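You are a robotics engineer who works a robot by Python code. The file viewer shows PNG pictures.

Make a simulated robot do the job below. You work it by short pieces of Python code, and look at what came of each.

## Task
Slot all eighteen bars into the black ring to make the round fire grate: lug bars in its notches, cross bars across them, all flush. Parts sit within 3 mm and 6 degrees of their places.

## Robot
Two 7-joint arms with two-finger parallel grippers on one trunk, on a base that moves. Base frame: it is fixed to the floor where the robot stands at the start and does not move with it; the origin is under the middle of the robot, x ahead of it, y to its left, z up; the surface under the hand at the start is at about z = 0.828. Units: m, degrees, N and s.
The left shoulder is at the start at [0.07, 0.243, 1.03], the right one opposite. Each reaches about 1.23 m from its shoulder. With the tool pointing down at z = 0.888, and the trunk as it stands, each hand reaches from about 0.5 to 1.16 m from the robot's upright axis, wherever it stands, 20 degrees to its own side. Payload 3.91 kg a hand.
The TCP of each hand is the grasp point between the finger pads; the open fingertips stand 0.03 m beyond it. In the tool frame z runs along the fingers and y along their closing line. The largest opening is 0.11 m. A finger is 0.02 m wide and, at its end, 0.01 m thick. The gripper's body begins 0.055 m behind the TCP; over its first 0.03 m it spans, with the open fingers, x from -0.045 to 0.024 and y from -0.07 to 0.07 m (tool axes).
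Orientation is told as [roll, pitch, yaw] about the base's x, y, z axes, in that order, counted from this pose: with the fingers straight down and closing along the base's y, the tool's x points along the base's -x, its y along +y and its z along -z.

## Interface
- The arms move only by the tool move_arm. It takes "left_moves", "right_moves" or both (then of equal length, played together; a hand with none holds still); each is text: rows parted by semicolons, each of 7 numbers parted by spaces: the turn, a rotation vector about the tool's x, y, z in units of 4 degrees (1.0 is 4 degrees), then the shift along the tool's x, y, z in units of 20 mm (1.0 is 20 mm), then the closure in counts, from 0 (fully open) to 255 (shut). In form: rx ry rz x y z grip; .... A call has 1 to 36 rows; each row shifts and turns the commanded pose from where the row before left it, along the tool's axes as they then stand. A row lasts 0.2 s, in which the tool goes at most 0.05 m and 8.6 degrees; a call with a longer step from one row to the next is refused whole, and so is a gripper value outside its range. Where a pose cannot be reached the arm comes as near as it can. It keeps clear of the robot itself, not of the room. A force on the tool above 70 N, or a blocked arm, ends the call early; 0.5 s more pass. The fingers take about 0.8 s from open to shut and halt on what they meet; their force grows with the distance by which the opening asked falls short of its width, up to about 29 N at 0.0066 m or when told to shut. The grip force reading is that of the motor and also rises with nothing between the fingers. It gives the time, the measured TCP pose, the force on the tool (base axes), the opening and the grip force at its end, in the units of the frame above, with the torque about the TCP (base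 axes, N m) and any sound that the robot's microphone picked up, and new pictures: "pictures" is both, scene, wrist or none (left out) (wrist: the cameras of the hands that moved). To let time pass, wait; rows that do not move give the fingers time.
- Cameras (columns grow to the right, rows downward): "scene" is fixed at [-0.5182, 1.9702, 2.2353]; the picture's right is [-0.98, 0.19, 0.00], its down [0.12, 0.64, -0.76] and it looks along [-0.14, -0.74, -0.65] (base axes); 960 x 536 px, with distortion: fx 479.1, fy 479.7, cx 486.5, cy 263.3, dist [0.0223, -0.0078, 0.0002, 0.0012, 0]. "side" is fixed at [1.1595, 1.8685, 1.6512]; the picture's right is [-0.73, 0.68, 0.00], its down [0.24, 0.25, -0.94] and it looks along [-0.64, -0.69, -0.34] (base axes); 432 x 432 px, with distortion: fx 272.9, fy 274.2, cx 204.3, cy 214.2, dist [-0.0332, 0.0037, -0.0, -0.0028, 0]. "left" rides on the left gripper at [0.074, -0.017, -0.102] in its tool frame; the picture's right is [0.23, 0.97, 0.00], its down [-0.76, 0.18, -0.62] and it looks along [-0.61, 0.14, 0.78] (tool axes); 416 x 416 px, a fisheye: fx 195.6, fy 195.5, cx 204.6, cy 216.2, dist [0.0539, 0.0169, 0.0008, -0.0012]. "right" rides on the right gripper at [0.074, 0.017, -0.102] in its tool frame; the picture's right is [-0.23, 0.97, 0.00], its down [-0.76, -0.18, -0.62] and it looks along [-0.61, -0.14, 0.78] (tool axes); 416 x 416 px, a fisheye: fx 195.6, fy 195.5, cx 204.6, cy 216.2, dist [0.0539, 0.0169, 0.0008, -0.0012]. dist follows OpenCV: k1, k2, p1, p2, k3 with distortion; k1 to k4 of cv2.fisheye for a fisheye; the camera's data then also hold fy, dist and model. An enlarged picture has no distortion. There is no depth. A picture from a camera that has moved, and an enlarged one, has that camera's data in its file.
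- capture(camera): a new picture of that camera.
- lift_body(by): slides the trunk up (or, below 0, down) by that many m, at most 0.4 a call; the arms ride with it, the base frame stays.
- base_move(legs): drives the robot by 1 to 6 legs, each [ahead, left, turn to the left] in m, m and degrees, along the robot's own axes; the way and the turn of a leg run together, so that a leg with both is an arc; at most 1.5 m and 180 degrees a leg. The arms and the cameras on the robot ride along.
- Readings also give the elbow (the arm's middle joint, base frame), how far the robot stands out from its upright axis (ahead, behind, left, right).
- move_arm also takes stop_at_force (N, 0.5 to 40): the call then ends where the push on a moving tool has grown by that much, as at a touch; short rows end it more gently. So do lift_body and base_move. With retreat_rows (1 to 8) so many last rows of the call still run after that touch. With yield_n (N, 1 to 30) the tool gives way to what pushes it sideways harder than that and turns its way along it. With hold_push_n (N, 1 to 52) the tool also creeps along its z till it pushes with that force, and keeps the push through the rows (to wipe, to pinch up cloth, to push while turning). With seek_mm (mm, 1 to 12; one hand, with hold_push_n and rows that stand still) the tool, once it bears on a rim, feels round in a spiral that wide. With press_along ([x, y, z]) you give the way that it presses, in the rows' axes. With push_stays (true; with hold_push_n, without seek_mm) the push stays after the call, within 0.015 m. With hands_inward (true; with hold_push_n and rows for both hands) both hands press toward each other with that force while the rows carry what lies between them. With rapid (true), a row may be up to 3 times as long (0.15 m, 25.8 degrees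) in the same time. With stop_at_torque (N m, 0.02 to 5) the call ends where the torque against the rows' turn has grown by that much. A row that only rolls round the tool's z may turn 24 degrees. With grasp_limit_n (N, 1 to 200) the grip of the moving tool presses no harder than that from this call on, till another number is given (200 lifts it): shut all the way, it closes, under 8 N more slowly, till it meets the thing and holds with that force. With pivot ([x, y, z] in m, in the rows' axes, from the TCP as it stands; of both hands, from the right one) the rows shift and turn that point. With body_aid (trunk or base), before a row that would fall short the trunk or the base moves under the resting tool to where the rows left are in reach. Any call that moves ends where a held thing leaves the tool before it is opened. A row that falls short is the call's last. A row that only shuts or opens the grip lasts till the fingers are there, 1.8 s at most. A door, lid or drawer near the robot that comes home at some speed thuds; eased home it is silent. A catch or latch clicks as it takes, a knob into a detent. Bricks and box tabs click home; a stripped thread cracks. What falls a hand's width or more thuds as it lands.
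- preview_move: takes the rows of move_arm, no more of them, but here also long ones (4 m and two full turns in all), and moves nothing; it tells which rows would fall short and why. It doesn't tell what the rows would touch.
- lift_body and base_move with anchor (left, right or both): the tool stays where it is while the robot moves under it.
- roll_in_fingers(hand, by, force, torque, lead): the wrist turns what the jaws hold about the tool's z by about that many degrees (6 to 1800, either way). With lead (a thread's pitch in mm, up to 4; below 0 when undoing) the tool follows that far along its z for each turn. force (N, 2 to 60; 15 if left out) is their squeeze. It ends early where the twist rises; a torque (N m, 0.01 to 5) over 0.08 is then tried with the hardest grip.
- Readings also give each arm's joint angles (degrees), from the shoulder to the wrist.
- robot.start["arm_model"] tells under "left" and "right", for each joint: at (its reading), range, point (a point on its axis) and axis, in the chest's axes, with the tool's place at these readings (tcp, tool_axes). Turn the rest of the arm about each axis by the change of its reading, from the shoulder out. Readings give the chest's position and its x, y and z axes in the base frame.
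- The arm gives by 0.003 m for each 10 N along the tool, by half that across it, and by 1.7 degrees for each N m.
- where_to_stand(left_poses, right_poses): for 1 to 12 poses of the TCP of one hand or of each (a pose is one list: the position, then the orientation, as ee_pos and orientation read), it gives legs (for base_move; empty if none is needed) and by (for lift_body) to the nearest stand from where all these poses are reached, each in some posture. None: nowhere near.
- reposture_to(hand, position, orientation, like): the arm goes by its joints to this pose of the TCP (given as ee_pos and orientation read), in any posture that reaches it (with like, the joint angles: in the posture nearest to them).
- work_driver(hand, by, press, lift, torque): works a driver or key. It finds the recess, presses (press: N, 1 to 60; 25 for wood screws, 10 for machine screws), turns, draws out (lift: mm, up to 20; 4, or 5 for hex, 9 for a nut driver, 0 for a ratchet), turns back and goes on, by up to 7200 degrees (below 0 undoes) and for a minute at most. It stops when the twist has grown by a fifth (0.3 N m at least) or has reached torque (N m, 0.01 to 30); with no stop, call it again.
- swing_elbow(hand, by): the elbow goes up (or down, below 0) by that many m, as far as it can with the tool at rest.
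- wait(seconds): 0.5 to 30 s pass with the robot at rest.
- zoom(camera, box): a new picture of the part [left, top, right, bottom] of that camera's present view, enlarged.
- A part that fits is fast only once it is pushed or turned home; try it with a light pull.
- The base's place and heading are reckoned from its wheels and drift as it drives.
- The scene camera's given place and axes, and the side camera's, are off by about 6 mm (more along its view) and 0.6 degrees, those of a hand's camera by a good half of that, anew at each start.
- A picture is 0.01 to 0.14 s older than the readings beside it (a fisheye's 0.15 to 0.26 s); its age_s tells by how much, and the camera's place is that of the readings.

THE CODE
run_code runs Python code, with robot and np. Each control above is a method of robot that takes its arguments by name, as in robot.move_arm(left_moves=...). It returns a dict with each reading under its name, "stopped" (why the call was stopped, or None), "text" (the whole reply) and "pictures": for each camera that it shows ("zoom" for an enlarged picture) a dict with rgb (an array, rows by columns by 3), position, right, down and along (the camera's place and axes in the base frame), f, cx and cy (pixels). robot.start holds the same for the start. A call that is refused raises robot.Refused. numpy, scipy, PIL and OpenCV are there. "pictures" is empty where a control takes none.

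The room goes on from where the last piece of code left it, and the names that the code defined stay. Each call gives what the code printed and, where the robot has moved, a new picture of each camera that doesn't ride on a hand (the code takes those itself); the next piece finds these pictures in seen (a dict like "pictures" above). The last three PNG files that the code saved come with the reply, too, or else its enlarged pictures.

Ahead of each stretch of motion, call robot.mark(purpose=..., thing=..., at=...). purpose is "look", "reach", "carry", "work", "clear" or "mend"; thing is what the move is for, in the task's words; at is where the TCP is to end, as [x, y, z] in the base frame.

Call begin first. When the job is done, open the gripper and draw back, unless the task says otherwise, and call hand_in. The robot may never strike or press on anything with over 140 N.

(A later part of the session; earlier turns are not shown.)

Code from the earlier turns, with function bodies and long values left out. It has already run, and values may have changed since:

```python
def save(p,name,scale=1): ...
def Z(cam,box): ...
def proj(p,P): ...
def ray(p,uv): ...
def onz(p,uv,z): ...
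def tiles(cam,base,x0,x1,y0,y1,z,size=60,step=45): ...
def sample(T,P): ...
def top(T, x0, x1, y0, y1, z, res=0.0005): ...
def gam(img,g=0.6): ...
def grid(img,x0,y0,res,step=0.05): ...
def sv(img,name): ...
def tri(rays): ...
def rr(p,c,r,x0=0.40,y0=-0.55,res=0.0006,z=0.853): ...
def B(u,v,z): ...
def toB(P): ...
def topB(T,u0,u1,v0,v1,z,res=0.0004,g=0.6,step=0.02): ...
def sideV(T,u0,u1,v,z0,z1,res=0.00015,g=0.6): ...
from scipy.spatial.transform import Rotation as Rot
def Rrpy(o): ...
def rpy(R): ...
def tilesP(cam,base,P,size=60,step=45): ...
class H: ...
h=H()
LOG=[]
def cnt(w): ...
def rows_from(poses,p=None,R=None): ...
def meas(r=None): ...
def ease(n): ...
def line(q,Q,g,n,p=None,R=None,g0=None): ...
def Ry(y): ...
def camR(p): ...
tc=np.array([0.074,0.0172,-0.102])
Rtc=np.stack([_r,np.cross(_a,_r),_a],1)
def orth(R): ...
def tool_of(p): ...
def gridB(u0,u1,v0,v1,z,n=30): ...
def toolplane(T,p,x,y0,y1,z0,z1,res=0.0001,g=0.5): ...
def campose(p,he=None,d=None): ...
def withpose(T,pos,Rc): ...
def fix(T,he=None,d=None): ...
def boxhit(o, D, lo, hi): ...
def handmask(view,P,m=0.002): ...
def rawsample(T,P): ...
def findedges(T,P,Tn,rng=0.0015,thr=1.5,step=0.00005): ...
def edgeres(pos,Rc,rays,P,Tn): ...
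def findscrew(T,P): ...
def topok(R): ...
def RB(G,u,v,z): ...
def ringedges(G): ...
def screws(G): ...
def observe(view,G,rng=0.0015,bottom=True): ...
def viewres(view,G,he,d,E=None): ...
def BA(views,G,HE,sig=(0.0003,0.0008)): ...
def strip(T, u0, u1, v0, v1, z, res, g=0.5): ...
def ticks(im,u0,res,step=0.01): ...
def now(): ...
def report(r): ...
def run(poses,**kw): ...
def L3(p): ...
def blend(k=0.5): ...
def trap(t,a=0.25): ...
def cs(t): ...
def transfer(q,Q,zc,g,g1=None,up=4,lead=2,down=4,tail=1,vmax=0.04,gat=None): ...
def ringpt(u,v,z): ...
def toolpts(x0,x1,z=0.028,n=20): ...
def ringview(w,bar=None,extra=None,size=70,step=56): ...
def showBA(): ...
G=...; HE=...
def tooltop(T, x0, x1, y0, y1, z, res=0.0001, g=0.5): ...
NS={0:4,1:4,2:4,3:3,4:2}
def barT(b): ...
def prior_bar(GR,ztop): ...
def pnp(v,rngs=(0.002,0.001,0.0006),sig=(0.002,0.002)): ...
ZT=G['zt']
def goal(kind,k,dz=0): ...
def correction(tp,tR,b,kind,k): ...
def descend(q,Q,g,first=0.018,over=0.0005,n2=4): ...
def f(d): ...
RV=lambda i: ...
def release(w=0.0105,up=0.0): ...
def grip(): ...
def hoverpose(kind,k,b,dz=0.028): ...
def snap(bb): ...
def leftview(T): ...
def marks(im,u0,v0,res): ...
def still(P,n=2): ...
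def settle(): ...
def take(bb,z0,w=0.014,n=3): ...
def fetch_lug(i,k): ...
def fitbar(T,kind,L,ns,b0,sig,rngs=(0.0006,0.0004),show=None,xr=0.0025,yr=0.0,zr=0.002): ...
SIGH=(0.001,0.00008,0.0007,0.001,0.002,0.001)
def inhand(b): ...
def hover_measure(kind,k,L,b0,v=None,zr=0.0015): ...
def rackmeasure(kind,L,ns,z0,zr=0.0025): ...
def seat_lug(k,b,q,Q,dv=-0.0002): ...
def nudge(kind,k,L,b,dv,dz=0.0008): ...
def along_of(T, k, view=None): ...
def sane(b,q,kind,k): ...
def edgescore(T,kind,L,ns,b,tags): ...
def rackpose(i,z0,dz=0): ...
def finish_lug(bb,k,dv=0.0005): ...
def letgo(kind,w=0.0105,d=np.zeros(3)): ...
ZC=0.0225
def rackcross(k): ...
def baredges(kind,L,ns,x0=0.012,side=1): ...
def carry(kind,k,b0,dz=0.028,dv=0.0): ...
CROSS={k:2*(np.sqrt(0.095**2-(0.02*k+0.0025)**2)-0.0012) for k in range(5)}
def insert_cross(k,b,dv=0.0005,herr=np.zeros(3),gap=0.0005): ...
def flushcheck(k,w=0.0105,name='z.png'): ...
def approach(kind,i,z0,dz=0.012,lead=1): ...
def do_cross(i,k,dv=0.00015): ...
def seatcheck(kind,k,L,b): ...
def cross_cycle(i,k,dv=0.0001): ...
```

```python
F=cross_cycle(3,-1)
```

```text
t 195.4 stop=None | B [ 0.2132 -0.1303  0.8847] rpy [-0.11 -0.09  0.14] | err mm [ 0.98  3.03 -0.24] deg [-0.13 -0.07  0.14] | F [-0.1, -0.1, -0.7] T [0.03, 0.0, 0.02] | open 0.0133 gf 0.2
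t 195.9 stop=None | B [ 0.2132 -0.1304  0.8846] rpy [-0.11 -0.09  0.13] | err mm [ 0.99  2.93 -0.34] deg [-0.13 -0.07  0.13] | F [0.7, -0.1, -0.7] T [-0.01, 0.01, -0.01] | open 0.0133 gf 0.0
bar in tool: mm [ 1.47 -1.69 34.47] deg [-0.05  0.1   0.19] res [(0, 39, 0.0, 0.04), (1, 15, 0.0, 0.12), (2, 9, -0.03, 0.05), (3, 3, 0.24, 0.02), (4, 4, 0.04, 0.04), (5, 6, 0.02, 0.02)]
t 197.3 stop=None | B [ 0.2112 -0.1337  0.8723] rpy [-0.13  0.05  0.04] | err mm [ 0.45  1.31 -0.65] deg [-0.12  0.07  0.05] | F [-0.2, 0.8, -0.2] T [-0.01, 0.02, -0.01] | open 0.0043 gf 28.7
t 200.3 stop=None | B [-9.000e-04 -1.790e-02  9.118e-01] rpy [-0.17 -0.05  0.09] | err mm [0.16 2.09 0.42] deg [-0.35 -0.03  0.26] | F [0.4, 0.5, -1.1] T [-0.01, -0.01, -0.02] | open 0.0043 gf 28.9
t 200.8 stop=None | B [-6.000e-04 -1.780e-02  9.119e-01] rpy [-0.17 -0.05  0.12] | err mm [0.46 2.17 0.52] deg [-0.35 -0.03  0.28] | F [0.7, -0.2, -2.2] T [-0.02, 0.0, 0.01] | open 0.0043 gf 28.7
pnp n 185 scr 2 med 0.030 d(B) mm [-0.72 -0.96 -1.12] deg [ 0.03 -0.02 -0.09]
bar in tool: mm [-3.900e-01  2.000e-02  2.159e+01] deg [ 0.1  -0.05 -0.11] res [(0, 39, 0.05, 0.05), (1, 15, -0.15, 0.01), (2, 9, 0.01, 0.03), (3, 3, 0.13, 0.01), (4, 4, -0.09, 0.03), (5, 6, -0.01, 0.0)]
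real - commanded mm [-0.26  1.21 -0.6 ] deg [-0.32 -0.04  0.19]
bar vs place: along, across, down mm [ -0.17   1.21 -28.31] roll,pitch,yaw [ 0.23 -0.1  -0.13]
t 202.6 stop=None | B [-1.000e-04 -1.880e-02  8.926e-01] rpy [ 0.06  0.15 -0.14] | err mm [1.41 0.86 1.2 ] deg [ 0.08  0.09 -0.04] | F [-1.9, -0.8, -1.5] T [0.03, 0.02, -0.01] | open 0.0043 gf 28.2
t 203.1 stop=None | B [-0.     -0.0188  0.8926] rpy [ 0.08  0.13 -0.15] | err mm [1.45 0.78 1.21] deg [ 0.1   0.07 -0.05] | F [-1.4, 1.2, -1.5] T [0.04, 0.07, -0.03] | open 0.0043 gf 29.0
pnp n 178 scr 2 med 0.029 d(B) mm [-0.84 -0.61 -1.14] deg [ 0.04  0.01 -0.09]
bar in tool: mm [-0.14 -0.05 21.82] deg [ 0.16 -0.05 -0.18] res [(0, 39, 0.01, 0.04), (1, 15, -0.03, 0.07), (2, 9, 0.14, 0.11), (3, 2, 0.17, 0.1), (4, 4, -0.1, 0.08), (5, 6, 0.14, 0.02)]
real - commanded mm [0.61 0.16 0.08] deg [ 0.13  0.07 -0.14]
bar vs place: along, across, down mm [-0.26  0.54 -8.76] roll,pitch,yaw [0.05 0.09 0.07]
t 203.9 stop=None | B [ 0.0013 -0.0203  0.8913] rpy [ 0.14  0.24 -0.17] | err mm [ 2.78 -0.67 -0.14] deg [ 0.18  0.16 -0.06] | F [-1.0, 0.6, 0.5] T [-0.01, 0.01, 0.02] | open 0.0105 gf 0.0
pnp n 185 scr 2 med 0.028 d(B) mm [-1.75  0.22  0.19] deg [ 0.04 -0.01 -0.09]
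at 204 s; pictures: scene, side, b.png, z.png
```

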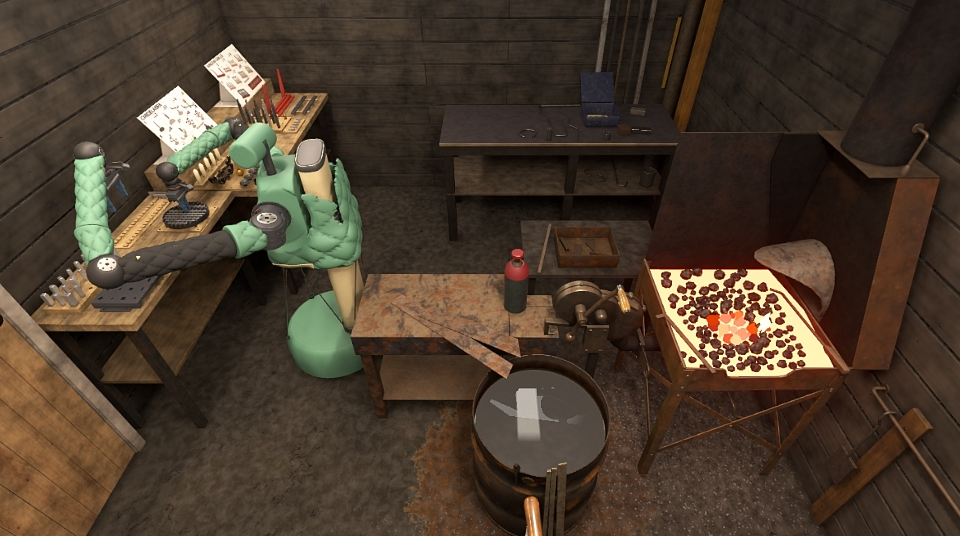

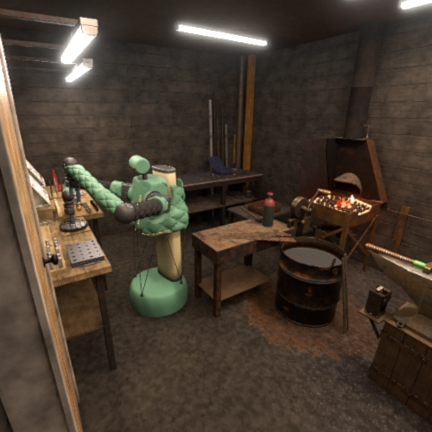

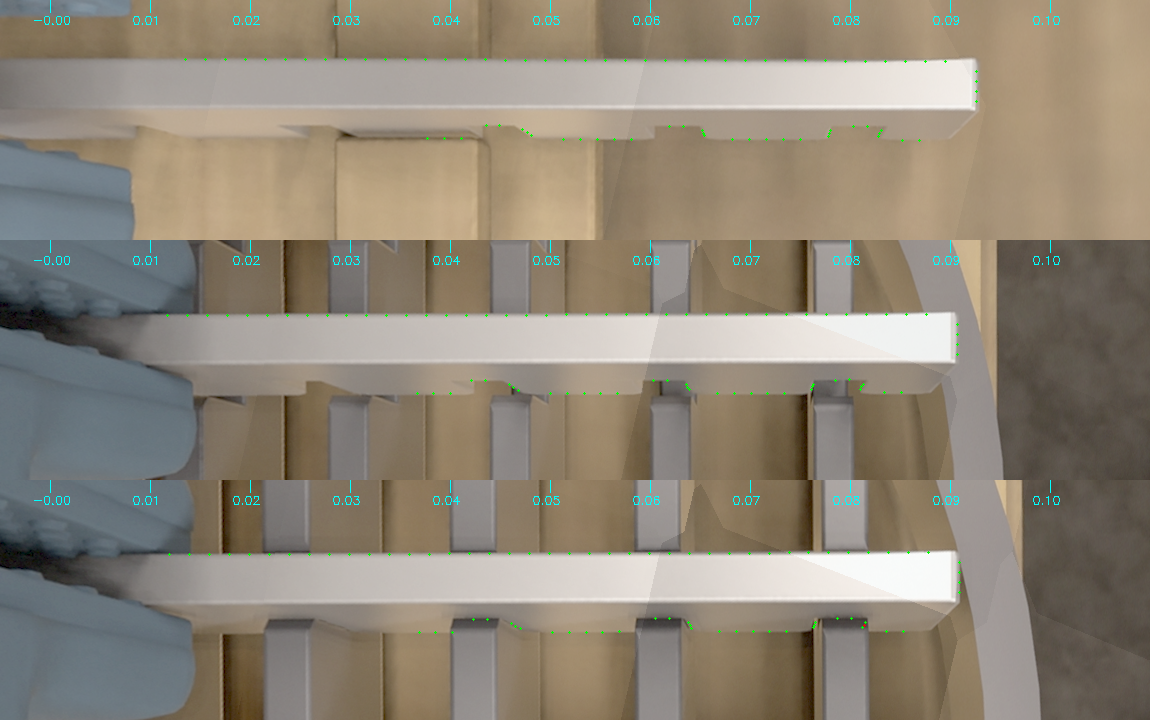

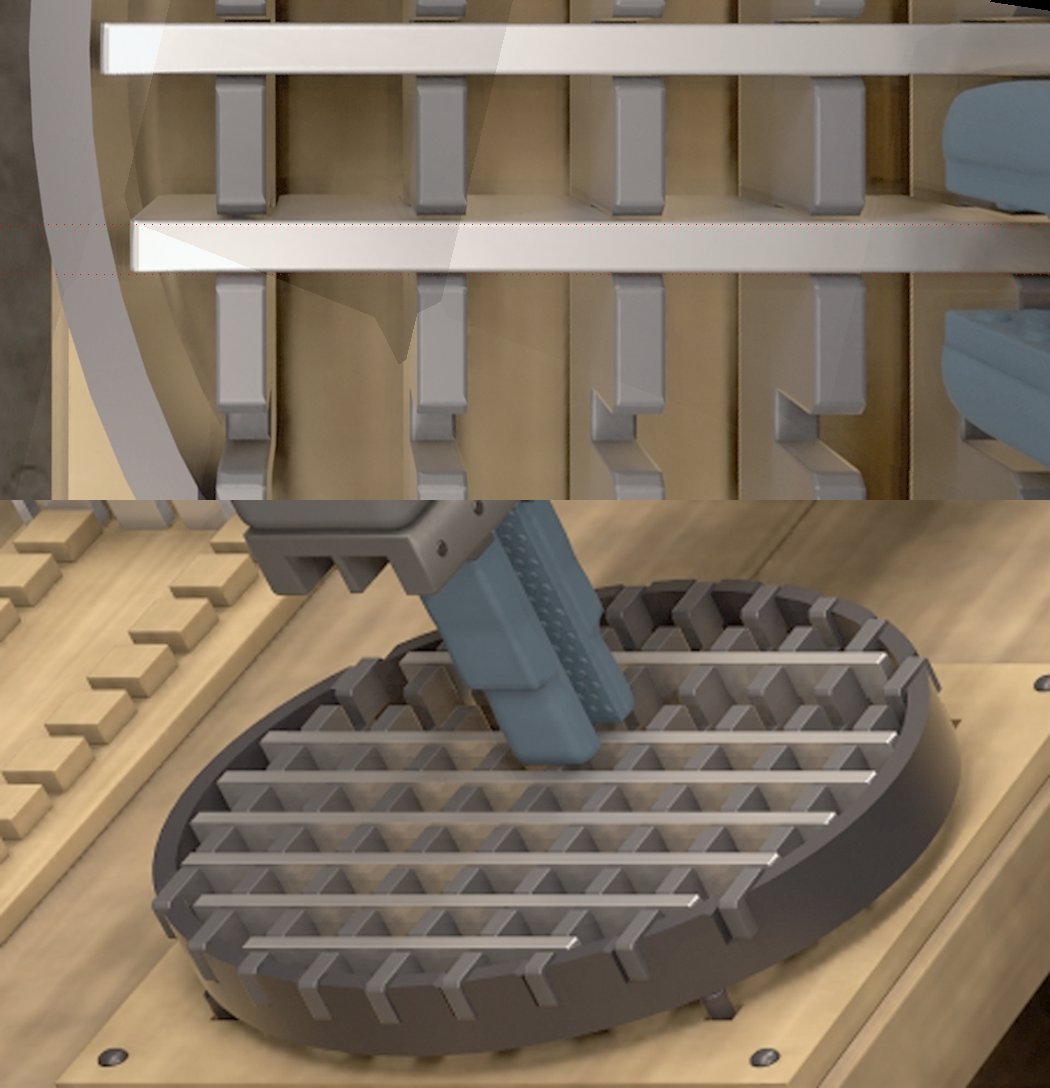

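```python
F=cross_cycle(1,-4)
print([ [l for l in t.split('\n') if l.startswith('right_elbow')] for t in LOG[-5:]])
```

```text
t 206.4 stop=None | B [ 0.2133 -0.1827  0.8848] rpy [ 0.27  0.41 -0.21] | err mm [ 1.1  -1.4  -0.11] deg [ 0.34  0.35 -0.21] | F [-0.9, 0.3, -0.7] T [0.0, 0.02, -0.02] | open 0.0134 gf 0.0
t 206.9 stop=None | B [ 0.2133 -0.1824  0.8846] rpy [ 0.26  0.38 -0.2 ] | err mm [ 1.09 -1.11 -0.27] deg [ 0.33  0.33 -0.2 ] | F [0.8, -0.7, 0.3] T [0.03, -0.01, 0.01] | open 0.0134 gf 0.1
bar in tool: mm [ 0.25  1.18 34.51] deg [ 0.06 -0.38 -0.08] res [(0, 16, -0.02, 0.02), (1, 3, 0.05, 0.0), (2, 4, 0.16, 0.1), (4, 4, -0.02, 0.0), (5, 2, -0.06, 0.01)]
t 208.5 stop=None | B [ 0.2126 -0.1808  0.8735] rpy [ 0.12  0.05 -0.16] | err mm [ 0.76 -0.74  0.6 ] deg [ 0.13  0.03 -0.16] | F [0.9, -1.0, -0.2] T [-0.02, -0.01, 0.01] | open 0.0041 gf 29.4
t 211.3 stop=None | B [ 7.000e-04 -8.000e-02  9.114e-01] rpy [ 0.31  0.18 -0.09] | err mm [ 1.77 -0.07 -0.02] deg [0.16 0.1  0.08] | F [0.0, 0.2, -0.3] T [0.01, -0.01, 0.02] | open 0.0041 gf 29.1
t 211.8 stop=None | B [ 7.000e-04 -8.010e-02  9.117e-01] rpy [ 0.31  0.16 -0.09] | err mm [ 1.73 -0.19  0.31] deg [0.15 0.08 0.08] | F [0.0, 0.8, -1.3] T [0.0, -0.03, -0.03] | open 0.0041 gf 28.8
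pnp n 172 scr 2 med 0.027 d(B) mm [-0.47 -0.29 -0.33] deg [ 0.06 -0.04 -0.12]
bar in tool: mm [ 0.17 -0.09 21.88] deg [ 0.19 -0.02 -0.22] res [(0, 16, 0.0, 0.07), (1, 3, 0.05, 0.02), (2, 6, 0.06, 0.01), (4, 4, -0.06, 0.1), (5, 2, -0.01, 0.01)]
real - commanded mm [ 1.26 -0.48 -0.02] deg [ 0.21  0.04 -0.04]
bar vs place: along, across, down mm [ -1.05  -0.39 -28.6 ] roll,pitch,yaw [-0.18  0.11 -0.01]
t 213.7 stop=None | B [-4.00e-04 -7.99e-02  8.91e-01] rpy [ 0.17 -0.14 -0.11] | err mm [ 0.15 -0.01 -0.37] deg [ 0.13 -0.19  0.1 ] | F [2.9, -1.2, 0.5] T [-0.01, -0.09, 0.01] | open 0.0041 gf 28.7
t 214.2 stop=None | B [-4.00e-04 -7.99e-02  8.91e-01] rpy [ 0.16 -0.15 -0.11] | err mm [ 0.17 -0.02 -0.35] deg [ 0.12 -0.2   0.11] | F [2.3, -1.1, 0.0] T [-0.07, -0.1, 0.01] | open 0.0041 gf 28.7
pnp n 165 scr 2 med 0.030 d(B) mm [-0.87  0.39  0.03] deg [ 0.09  0.   -0.1 ]
bar in tool: mm [ 0.25 -0.06 21.56] deg [ 0.19  0.01 -0.22] res [(0, 16, -0.01, 0.02), (1, 2, 0.0, 0.0), (2, 6, 0.05, 0.03), (4, 4, -0.06, 0.11), (5, 2, 0.16, 0.0)]
real - commanded mm [-0.7   0.37 -0.31] deg [ 0.21 -0.2   0.01]
bar vs place: along, across, down mm [ 0.4   0.47 -8.62] roll,pitch,yaw [-0.06 -0.12 -0.01]
t 214.9 stop=None | B [-8.00e-04 -8.02e-02  8.91e-01] rpy [ 0.2  -0.06 -0.12] | err mm [-0.22 -0.31 -0.37] deg [ 0.18 -0.12  0.1 ] | F [-1.0, 0.3, 0.4] T [0.02, 0.0, 0.02] | open 0.0097 gf 0.1
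pnp n 164 scr 2 med 0.034 d(B) mm [-1.41  0.85  0.3 ] deg [ 0.11 -0.02 -0.09]
[['right_elbow: [0.3304, -0.7166, 1.0586]'], ['right_elbow: [0.3294, -0.7173, 1.0563]'], ['right_elbow: [0.3027, -0.7281, 1.0718]'], ['right_elbow: [0.3026, -0.7288, 1.0636]'], ['right_elbow: [0.301, -0.7303, 1.0615]']]
at 215 s; pictures: scene, side, b.png, z.png
```

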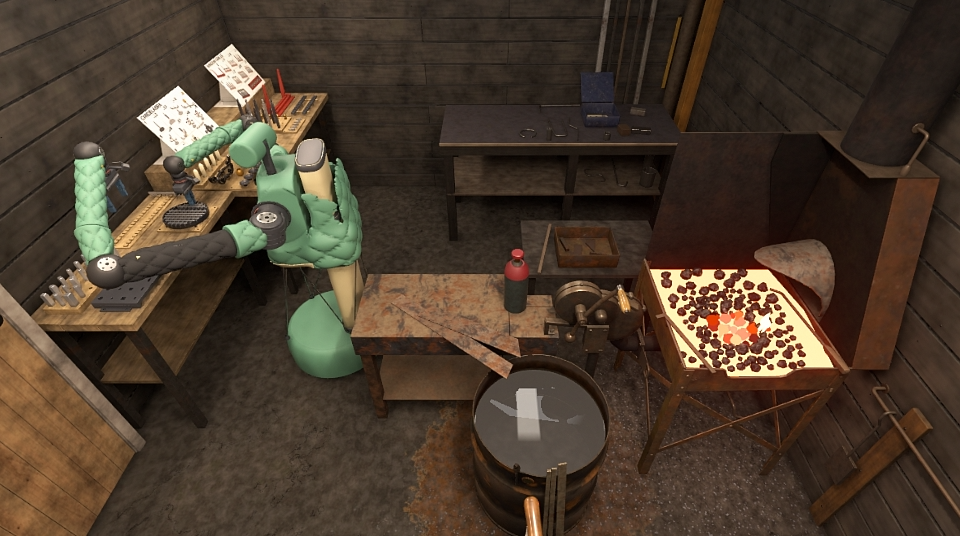

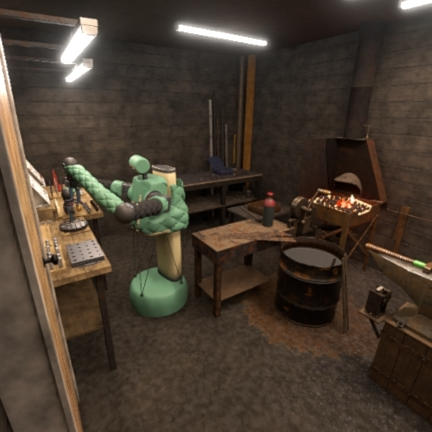

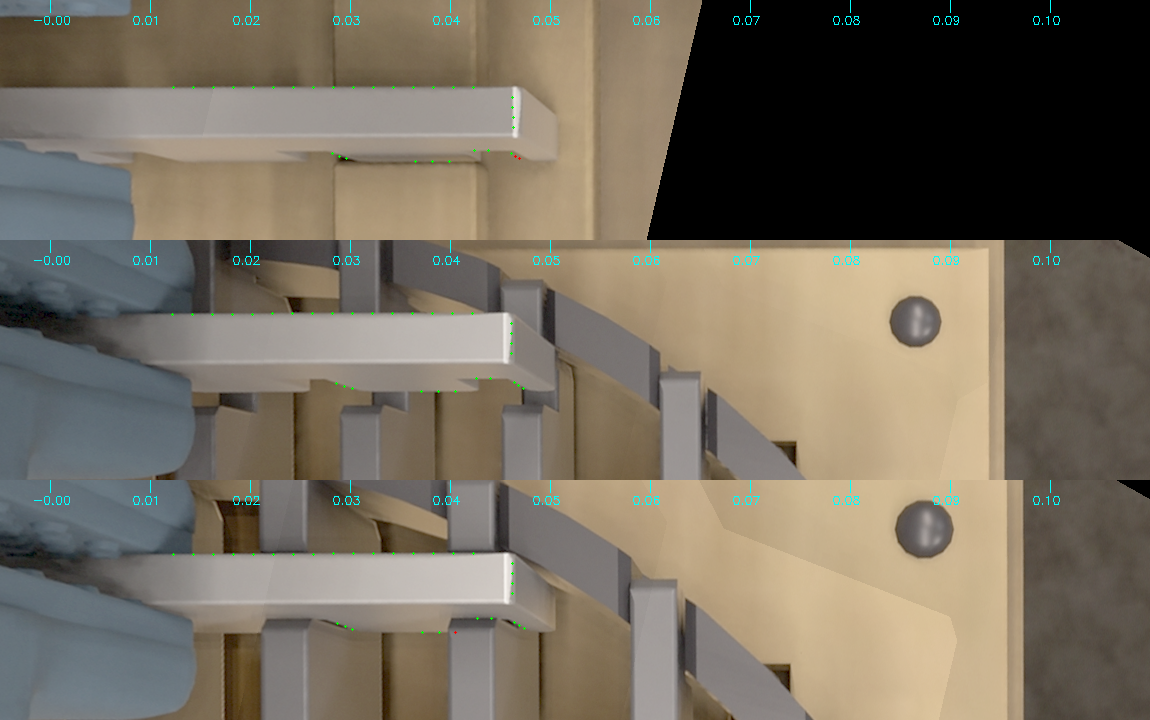

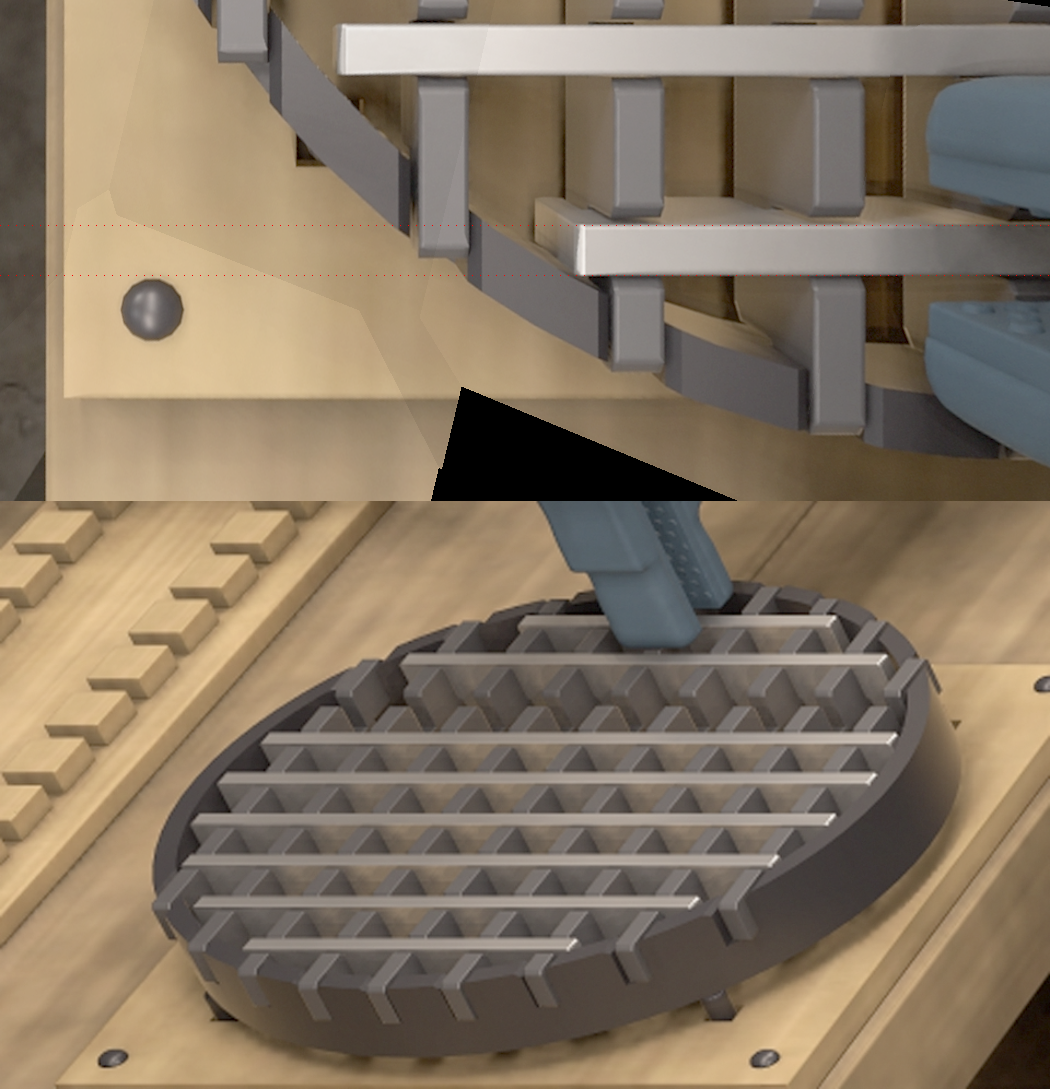

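```python
approach('cross',0,ZC); bb=rackcross(2); im1=h.barim
z=Z('scene',[125,150,205,215]);sv(gam(z['rgb'],0.7),'z.png'); save(h.pic,'r.png',2)
```

```text
t 217.2 stop=None | B [ 0.2104 -0.2045  0.8843] rpy [ 0.05  0.16 -0.16] | err mm [-1.79  0.84 -0.62] deg [ 0.08  0.15 -0.16] | F [0.4, -0.3, -0.4] T [-0.02, 0.01, -0.02] | open 0.0139 gf 0.0
t 217.7 stop=None | B [ 0.2109 -0.205   0.8848] rpy [ 0.06  0.05 -0.22] | err mm [-1.32  0.33 -0.08] deg [ 0.07  0.04 -0.22] | F [0.2, 0.3, 0.6] T [-0.02, -0.02, 0.02] | open 0.0139 gf 0.1
bar in tool: mm [-0.48 -0.15 34.5 ] deg [ 0.06 -0.05  0.  ] res [(0, 35, -0.0, 0.04), (1, 13, 0.02, 0.05), (2, 9, 0.01, 0.05), (4, 4, 0.0, 0.06), (5, 6, 0.01, 0.04)]
at 218 s; pictures: scene, side, b.png, z.png, r.png
```

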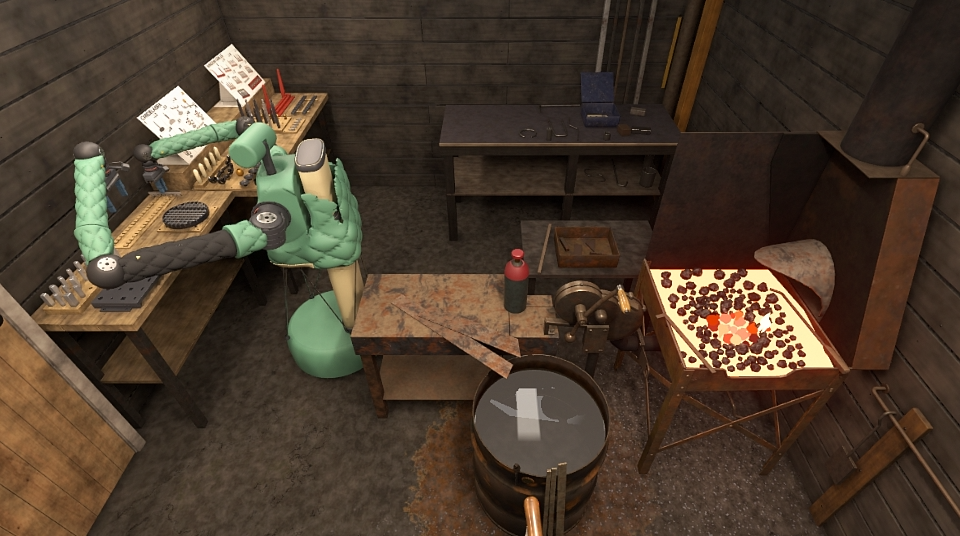

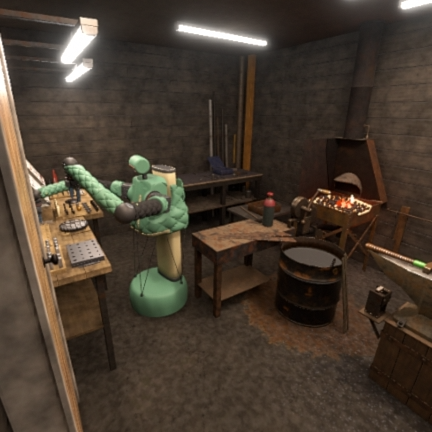

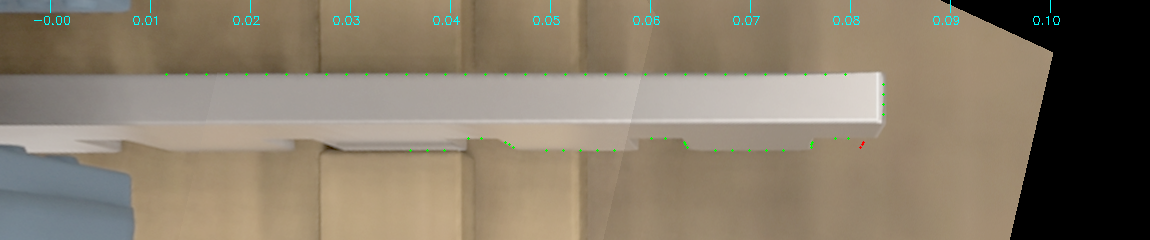

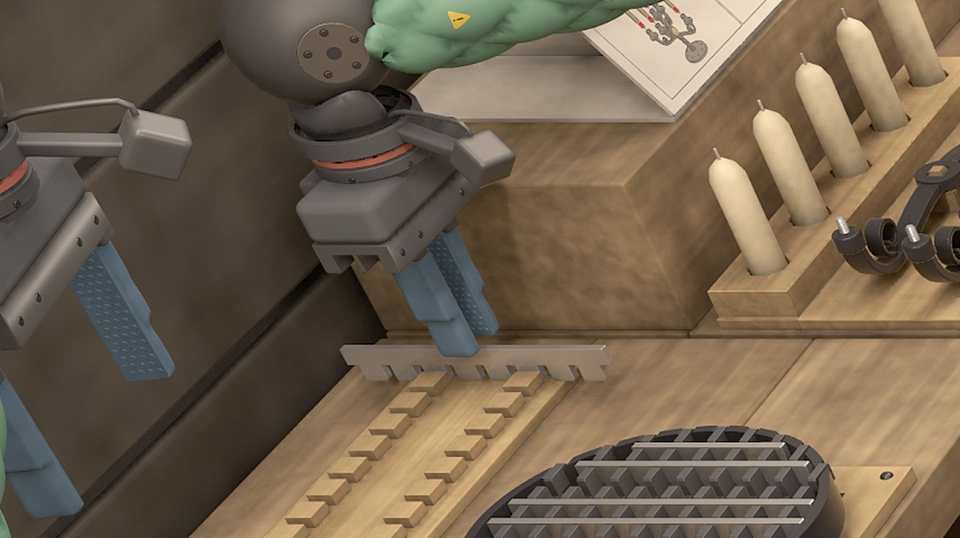

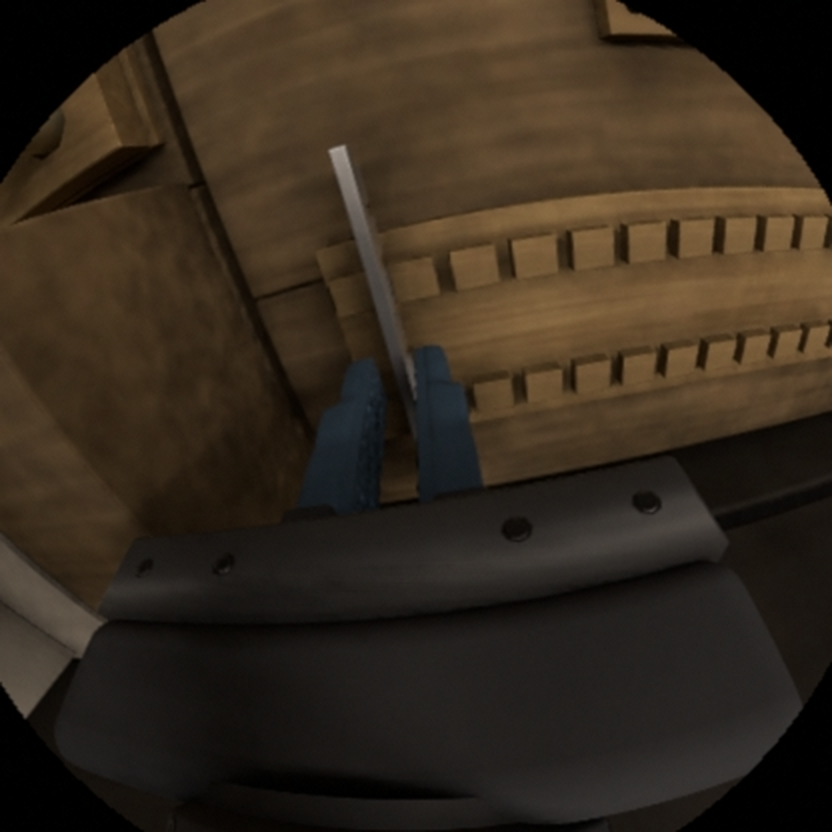

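```python
_pt=withpose([h.pic],tc+HE[:3],Rot.from_rotvec(HE[3:]).as_matrix()@Rtc)[0]
zb=0.0345+0.034
print('box foot',[onz(_pt,(u/2,v/2),zb).round(4) for u,v in [(190,188),(250,330),(300,450)]])
for zt_ in (-0.05,-0.044,-0.038): print('box top edge if z',zt_,[onz(_pt,(u/2,v/2),zt_).round(4) for u,v in [(5,355),(70,450),(135,530)]])
print('body corner',onz(_pt,(66,271),-0.055).round(4), onz(_pt,(50,306),-0.07).round(4),onz(_pt,(28,365),-0.085).round(4))
```

```text
box foot [array([ 0.0919, -0.07  ,  0.0685]), array([ 0.0215, -0.07  ,  0.0685]), array([-0.055 , -0.0746,  0.0685])]
box top edge if z -0.05 [array([ 0.0698, -0.0588, -0.05  ]), array([ 0.0461, -0.0601, -0.05  ]), array([ 0.0198, -0.0619, -0.05  ])]
box top edge if z -0.044 [array([ 0.0695, -0.0683, -0.044 ]), array([ 0.0429, -0.0698, -0.044 ]), array([ 0.0134, -0.0718, -0.044 ])]
box top edge if z -0.038 [array([ 0.0692, -0.0779, -0.038 ]), array([ 0.0397, -0.0795, -0.038 ]), array([ 0.0071, -0.0818, -0.038 ])]
body corner [ 0.0211 -0.0585 -0.055 ] [ 0.0139 -0.0681 -0.07  ] [-0.6028 -0.9708 -0.085 ]
at 218 s; pictures: none, as the robot has not moved
```

```python
k=-2;dv=0.0001
b0=take(bb,ZC); carry('cross',k,b0,dv=dv)
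pc=h.p.copy(); b,q,Q=hover_measure('cross',k,CROSS[2],b0,zr=0); im2=h.barim; sv(np.vstack([im1,im2]),'b.png'); herr=h.tp-pc
sane(b,q,'cross',k); assert abs(b[0])<0.002 and abs(b[2]-ZC)<0.002
e=insert_cross(k,b,dv,herr); sv(np.vstack([im1,im2,h.barim]),'b.png')
Fz=h.last['right_force'][2]
assert abs(e[0][0])<0.0009 and abs(e[0][1])<0.0009 and -0.0102<e[0][2]<-0.006 and Fz<4
letgo('cross'); F=flushcheck(k)
```

```text
t 219.3 stop=None | B [ 0.212  -0.2046  0.8736] rpy [ 0.08  0.05 -0.1 ] | err mm [-0.68  0.87  0.71] deg [ 0.09  0.03 -0.1 ] | F [0.3, 0.3, -0.3] T [0.0, -0.03, -0.02] | open 0.0041 gf 28.7
t 222.4 stop=None | B [-0.0016 -0.0407  0.9109] rpy [ 0.1   0.08 -0.19] | err mm [-0.57 -0.71 -0.52] deg [-0.06  0.04 -0.03] | F [-0.2, 0.1, -2.0] T [-0.02, 0.01, 0.03] | open 0.0041 gf 29.0
t 222.9 stop=None | B [-0.0013 -0.0382  0.912 ] rpy [ 0.03  0.01 -0.18] | err mm [-0.24  1.77  0.58] deg [-0.14 -0.01 -0.01] | F [0.5, -0.5, -1.7] T [0.0, -0.02, -0.02] | open 0.0041 gf 28.9
pnp n 182 scr 2 med 0.031 d(B) mm [-0.48 -0.94 -0.97] deg [ 0.04  0.02 -0.07]
bar in tool: mm [3.900e-01 2.000e-02 2.146e+01] deg [ 0.11 -0.06 -0.11] res [(0, 35, 0.04, 0.05), (1, 13, -0.15, 0.01), (2, 9, 0.04, 0.13), (4, 4, -0.03, 0.04), (5, 6, -0.03, 0.01)]
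real - commanded mm [-0.71  0.83 -0.39] deg [-0.1   0.01 -0.08]
bar vs place: along, across, down mm [  1.09   0.92 -28.65] roll,pitch,yaw [ 0.04 -0.02  0.14]
t 224.6 stop=None | B [ 2.000e-04 -4.040e-02  8.923e-01] rpy [ 0.05  0.12 -0.17] | err mm [ 1.01 -0.66  0.93] deg [ 0.06  0.06 -0.06] | F [-0.8, -0.8, -0.4] T [0.01, 0.01, 0.02] | open 0.0041 gf 29.0
t 225.1 stop=None | B [ 1.000e-04 -4.040e-02  8.926e-01] rpy [ 0.05  0.1  -0.16] | err mm [ 0.96 -0.68  1.16] deg [ 0.05  0.03 -0.06] | F [0.1, -0.3, -1.5] T [0.0, 0.02, -0.01] | open 0.0041 gf 28.9
pnp n 179 scr 2 med 0.029 d(B) mm [-0.62  0.42 -0.77] deg [ 0.05 -0.04 -0.08]
bar in tool: mm [ 0.48  0.05 21.19] deg [ 0.12 -0.06 -0.11] res [(0, 35, 0.04, 0.05), (1, 13, -0.11, 0.01), (2, 9, 0.03, 0.15), (3, 2, 0.09, 0.08), (4, 4, -0.11, 0.07), (5, 6, 0.01, 0.12)]
real - commanded mm [ 0.34 -0.26  0.39] deg [ 0.1  -0.01 -0.13]
bar vs place: along, across, down mm [-0.07  0.12 -9.7 ] roll,pitch,yaw [0.01 0.01 0.13]
t 225.9 stop=None | B [ 2.00e-04 -3.96e-02  8.91e-01] rpy [ 0.12  0.14 -0.17] | err mm [ 1.07  0.1  -0.41] deg [ 0.14  0.06 -0.07] | F [0.6, 0.7, 0.9] T [0.02, -0.01, 0.0] | open 0.0105 gf 0.1
pnp n 177 scr 2 med 0.030 d(B) mm [-0.58 -1.11  0.22] deg [ 0.04 -0.03 -0.07]
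at 226 s; pictures: scene, side, b.png, z.png
```

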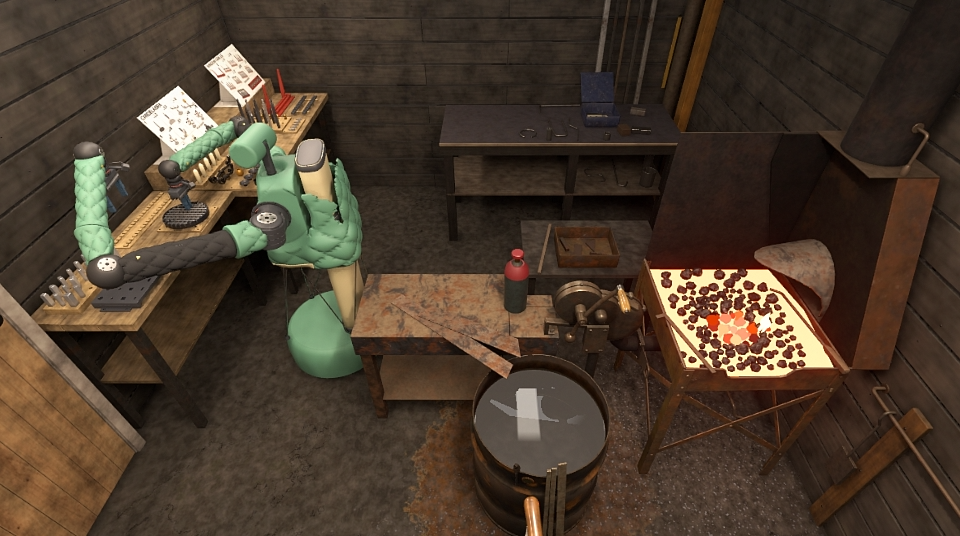

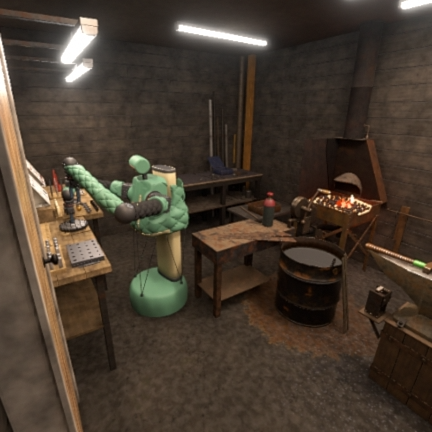

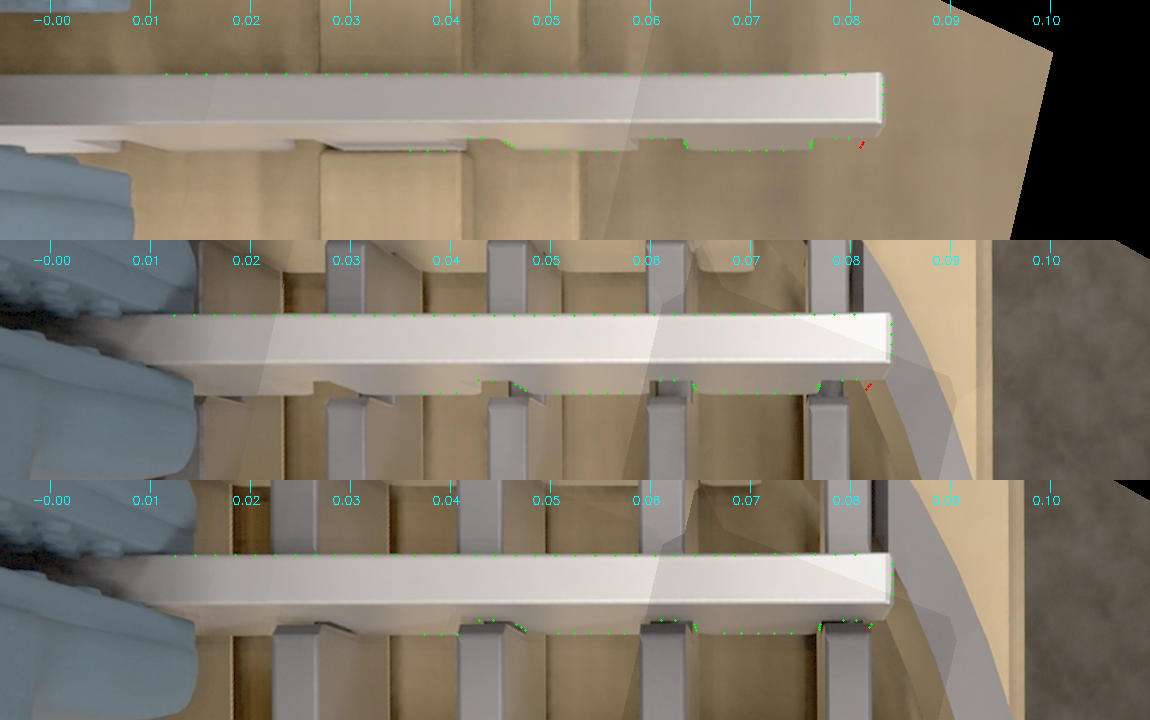

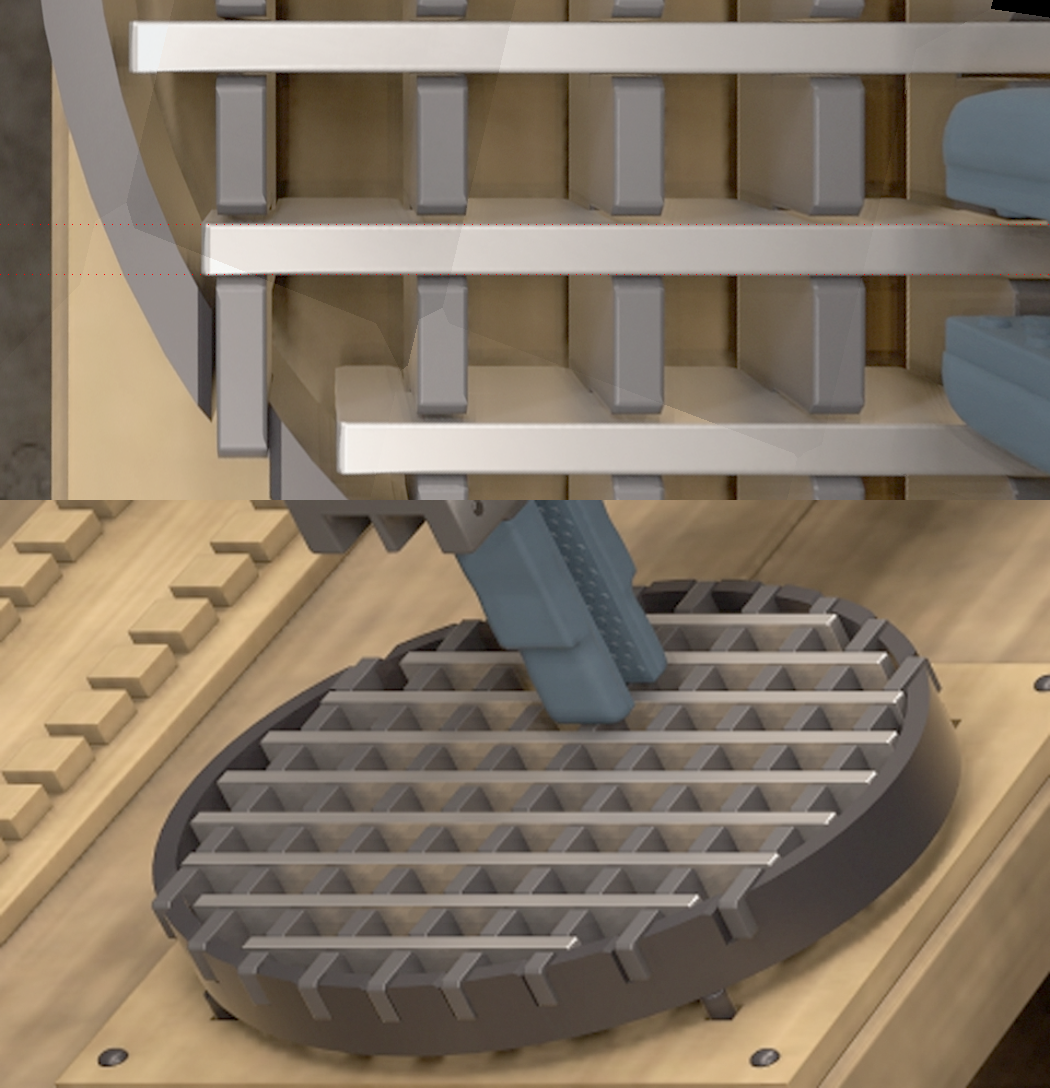

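```python
q=B(0.0,-0.15,1.05)
P=transfer(q,Ry(0),1.05,h.g,0,up=8,lead=2,down=1,tail=1,gat=2)
print(len(P),robot.preview_move(right_moves=rows_from(P))['text'])
robot.mark(purpose='clear',thing='fire grate',at=L3(q))
run(P); settle()
v=ringview(0.11,None,extra=gridB(-0.08,0.08,-0.08,0.08,ZT,8),size=50,step=40); pnp(v); FR=fix(v['T'],None,v['d'])
pl3=robot.capture(camera='left')['pictures']['left']
FL3=leftview(tilesP('left',pl3,gridB(-0.1,0.11,-0.11,0.11,0.86,8),45,36))
def overlay(T):
    res=0.0002; im=topB(T,-0.11,0.11,-0.11,0.11,ZT,res,0.55,step=0)
    for k in range(-4,5):
        for s in (-1,1):
            im[::7,int(round((G['cv']+0.02*k+s*0.0025+0.11)/res))]=(255,0,0); im[int(round((G['cu']+0.02*k+s*0.0025+0.11)/res)),::7]=(0,255,0)
    return im
sv(overlay(FR),'fr.png'); sv(overlay(FL3),'fl.png')
z=Z('scene',[156,197,212,231]); sv(gam(z['rgb'],0.6),'z.png')
```

```text
7 every row is in reach
t 228.2 stop=None | B [ 0.0014 -0.1505  1.0439] rpy [ 0.11  0.2  -0.13] | err mm [ 1.35 -0.51 -0.05] deg [ 0.14  0.17 -0.13] | F [0.1, -0.2, -0.1] T [0.01, -0.01, 0.01] | open 0.1099 gf 0.1
t 228.7 stop=None | B [ 0.0014 -0.1506  1.0439] rpy [ 0.12  0.19 -0.13] | err mm [ 1.38 -0.59 -0.04] deg [ 0.15  0.16 -0.13] | F [0.2, 0.6, -0.2] T [-0.01, 0.0, 0.0] | open 0.1099 gf 0.0
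pnp n 252 scr 3 med 0.036 d(B) mm [-0.65 -0.64 -0.16] deg [ 0.05 -0.12 -0.04]
at 229 s; pictures: scene, side, fr.png, fl.png, z.png
```

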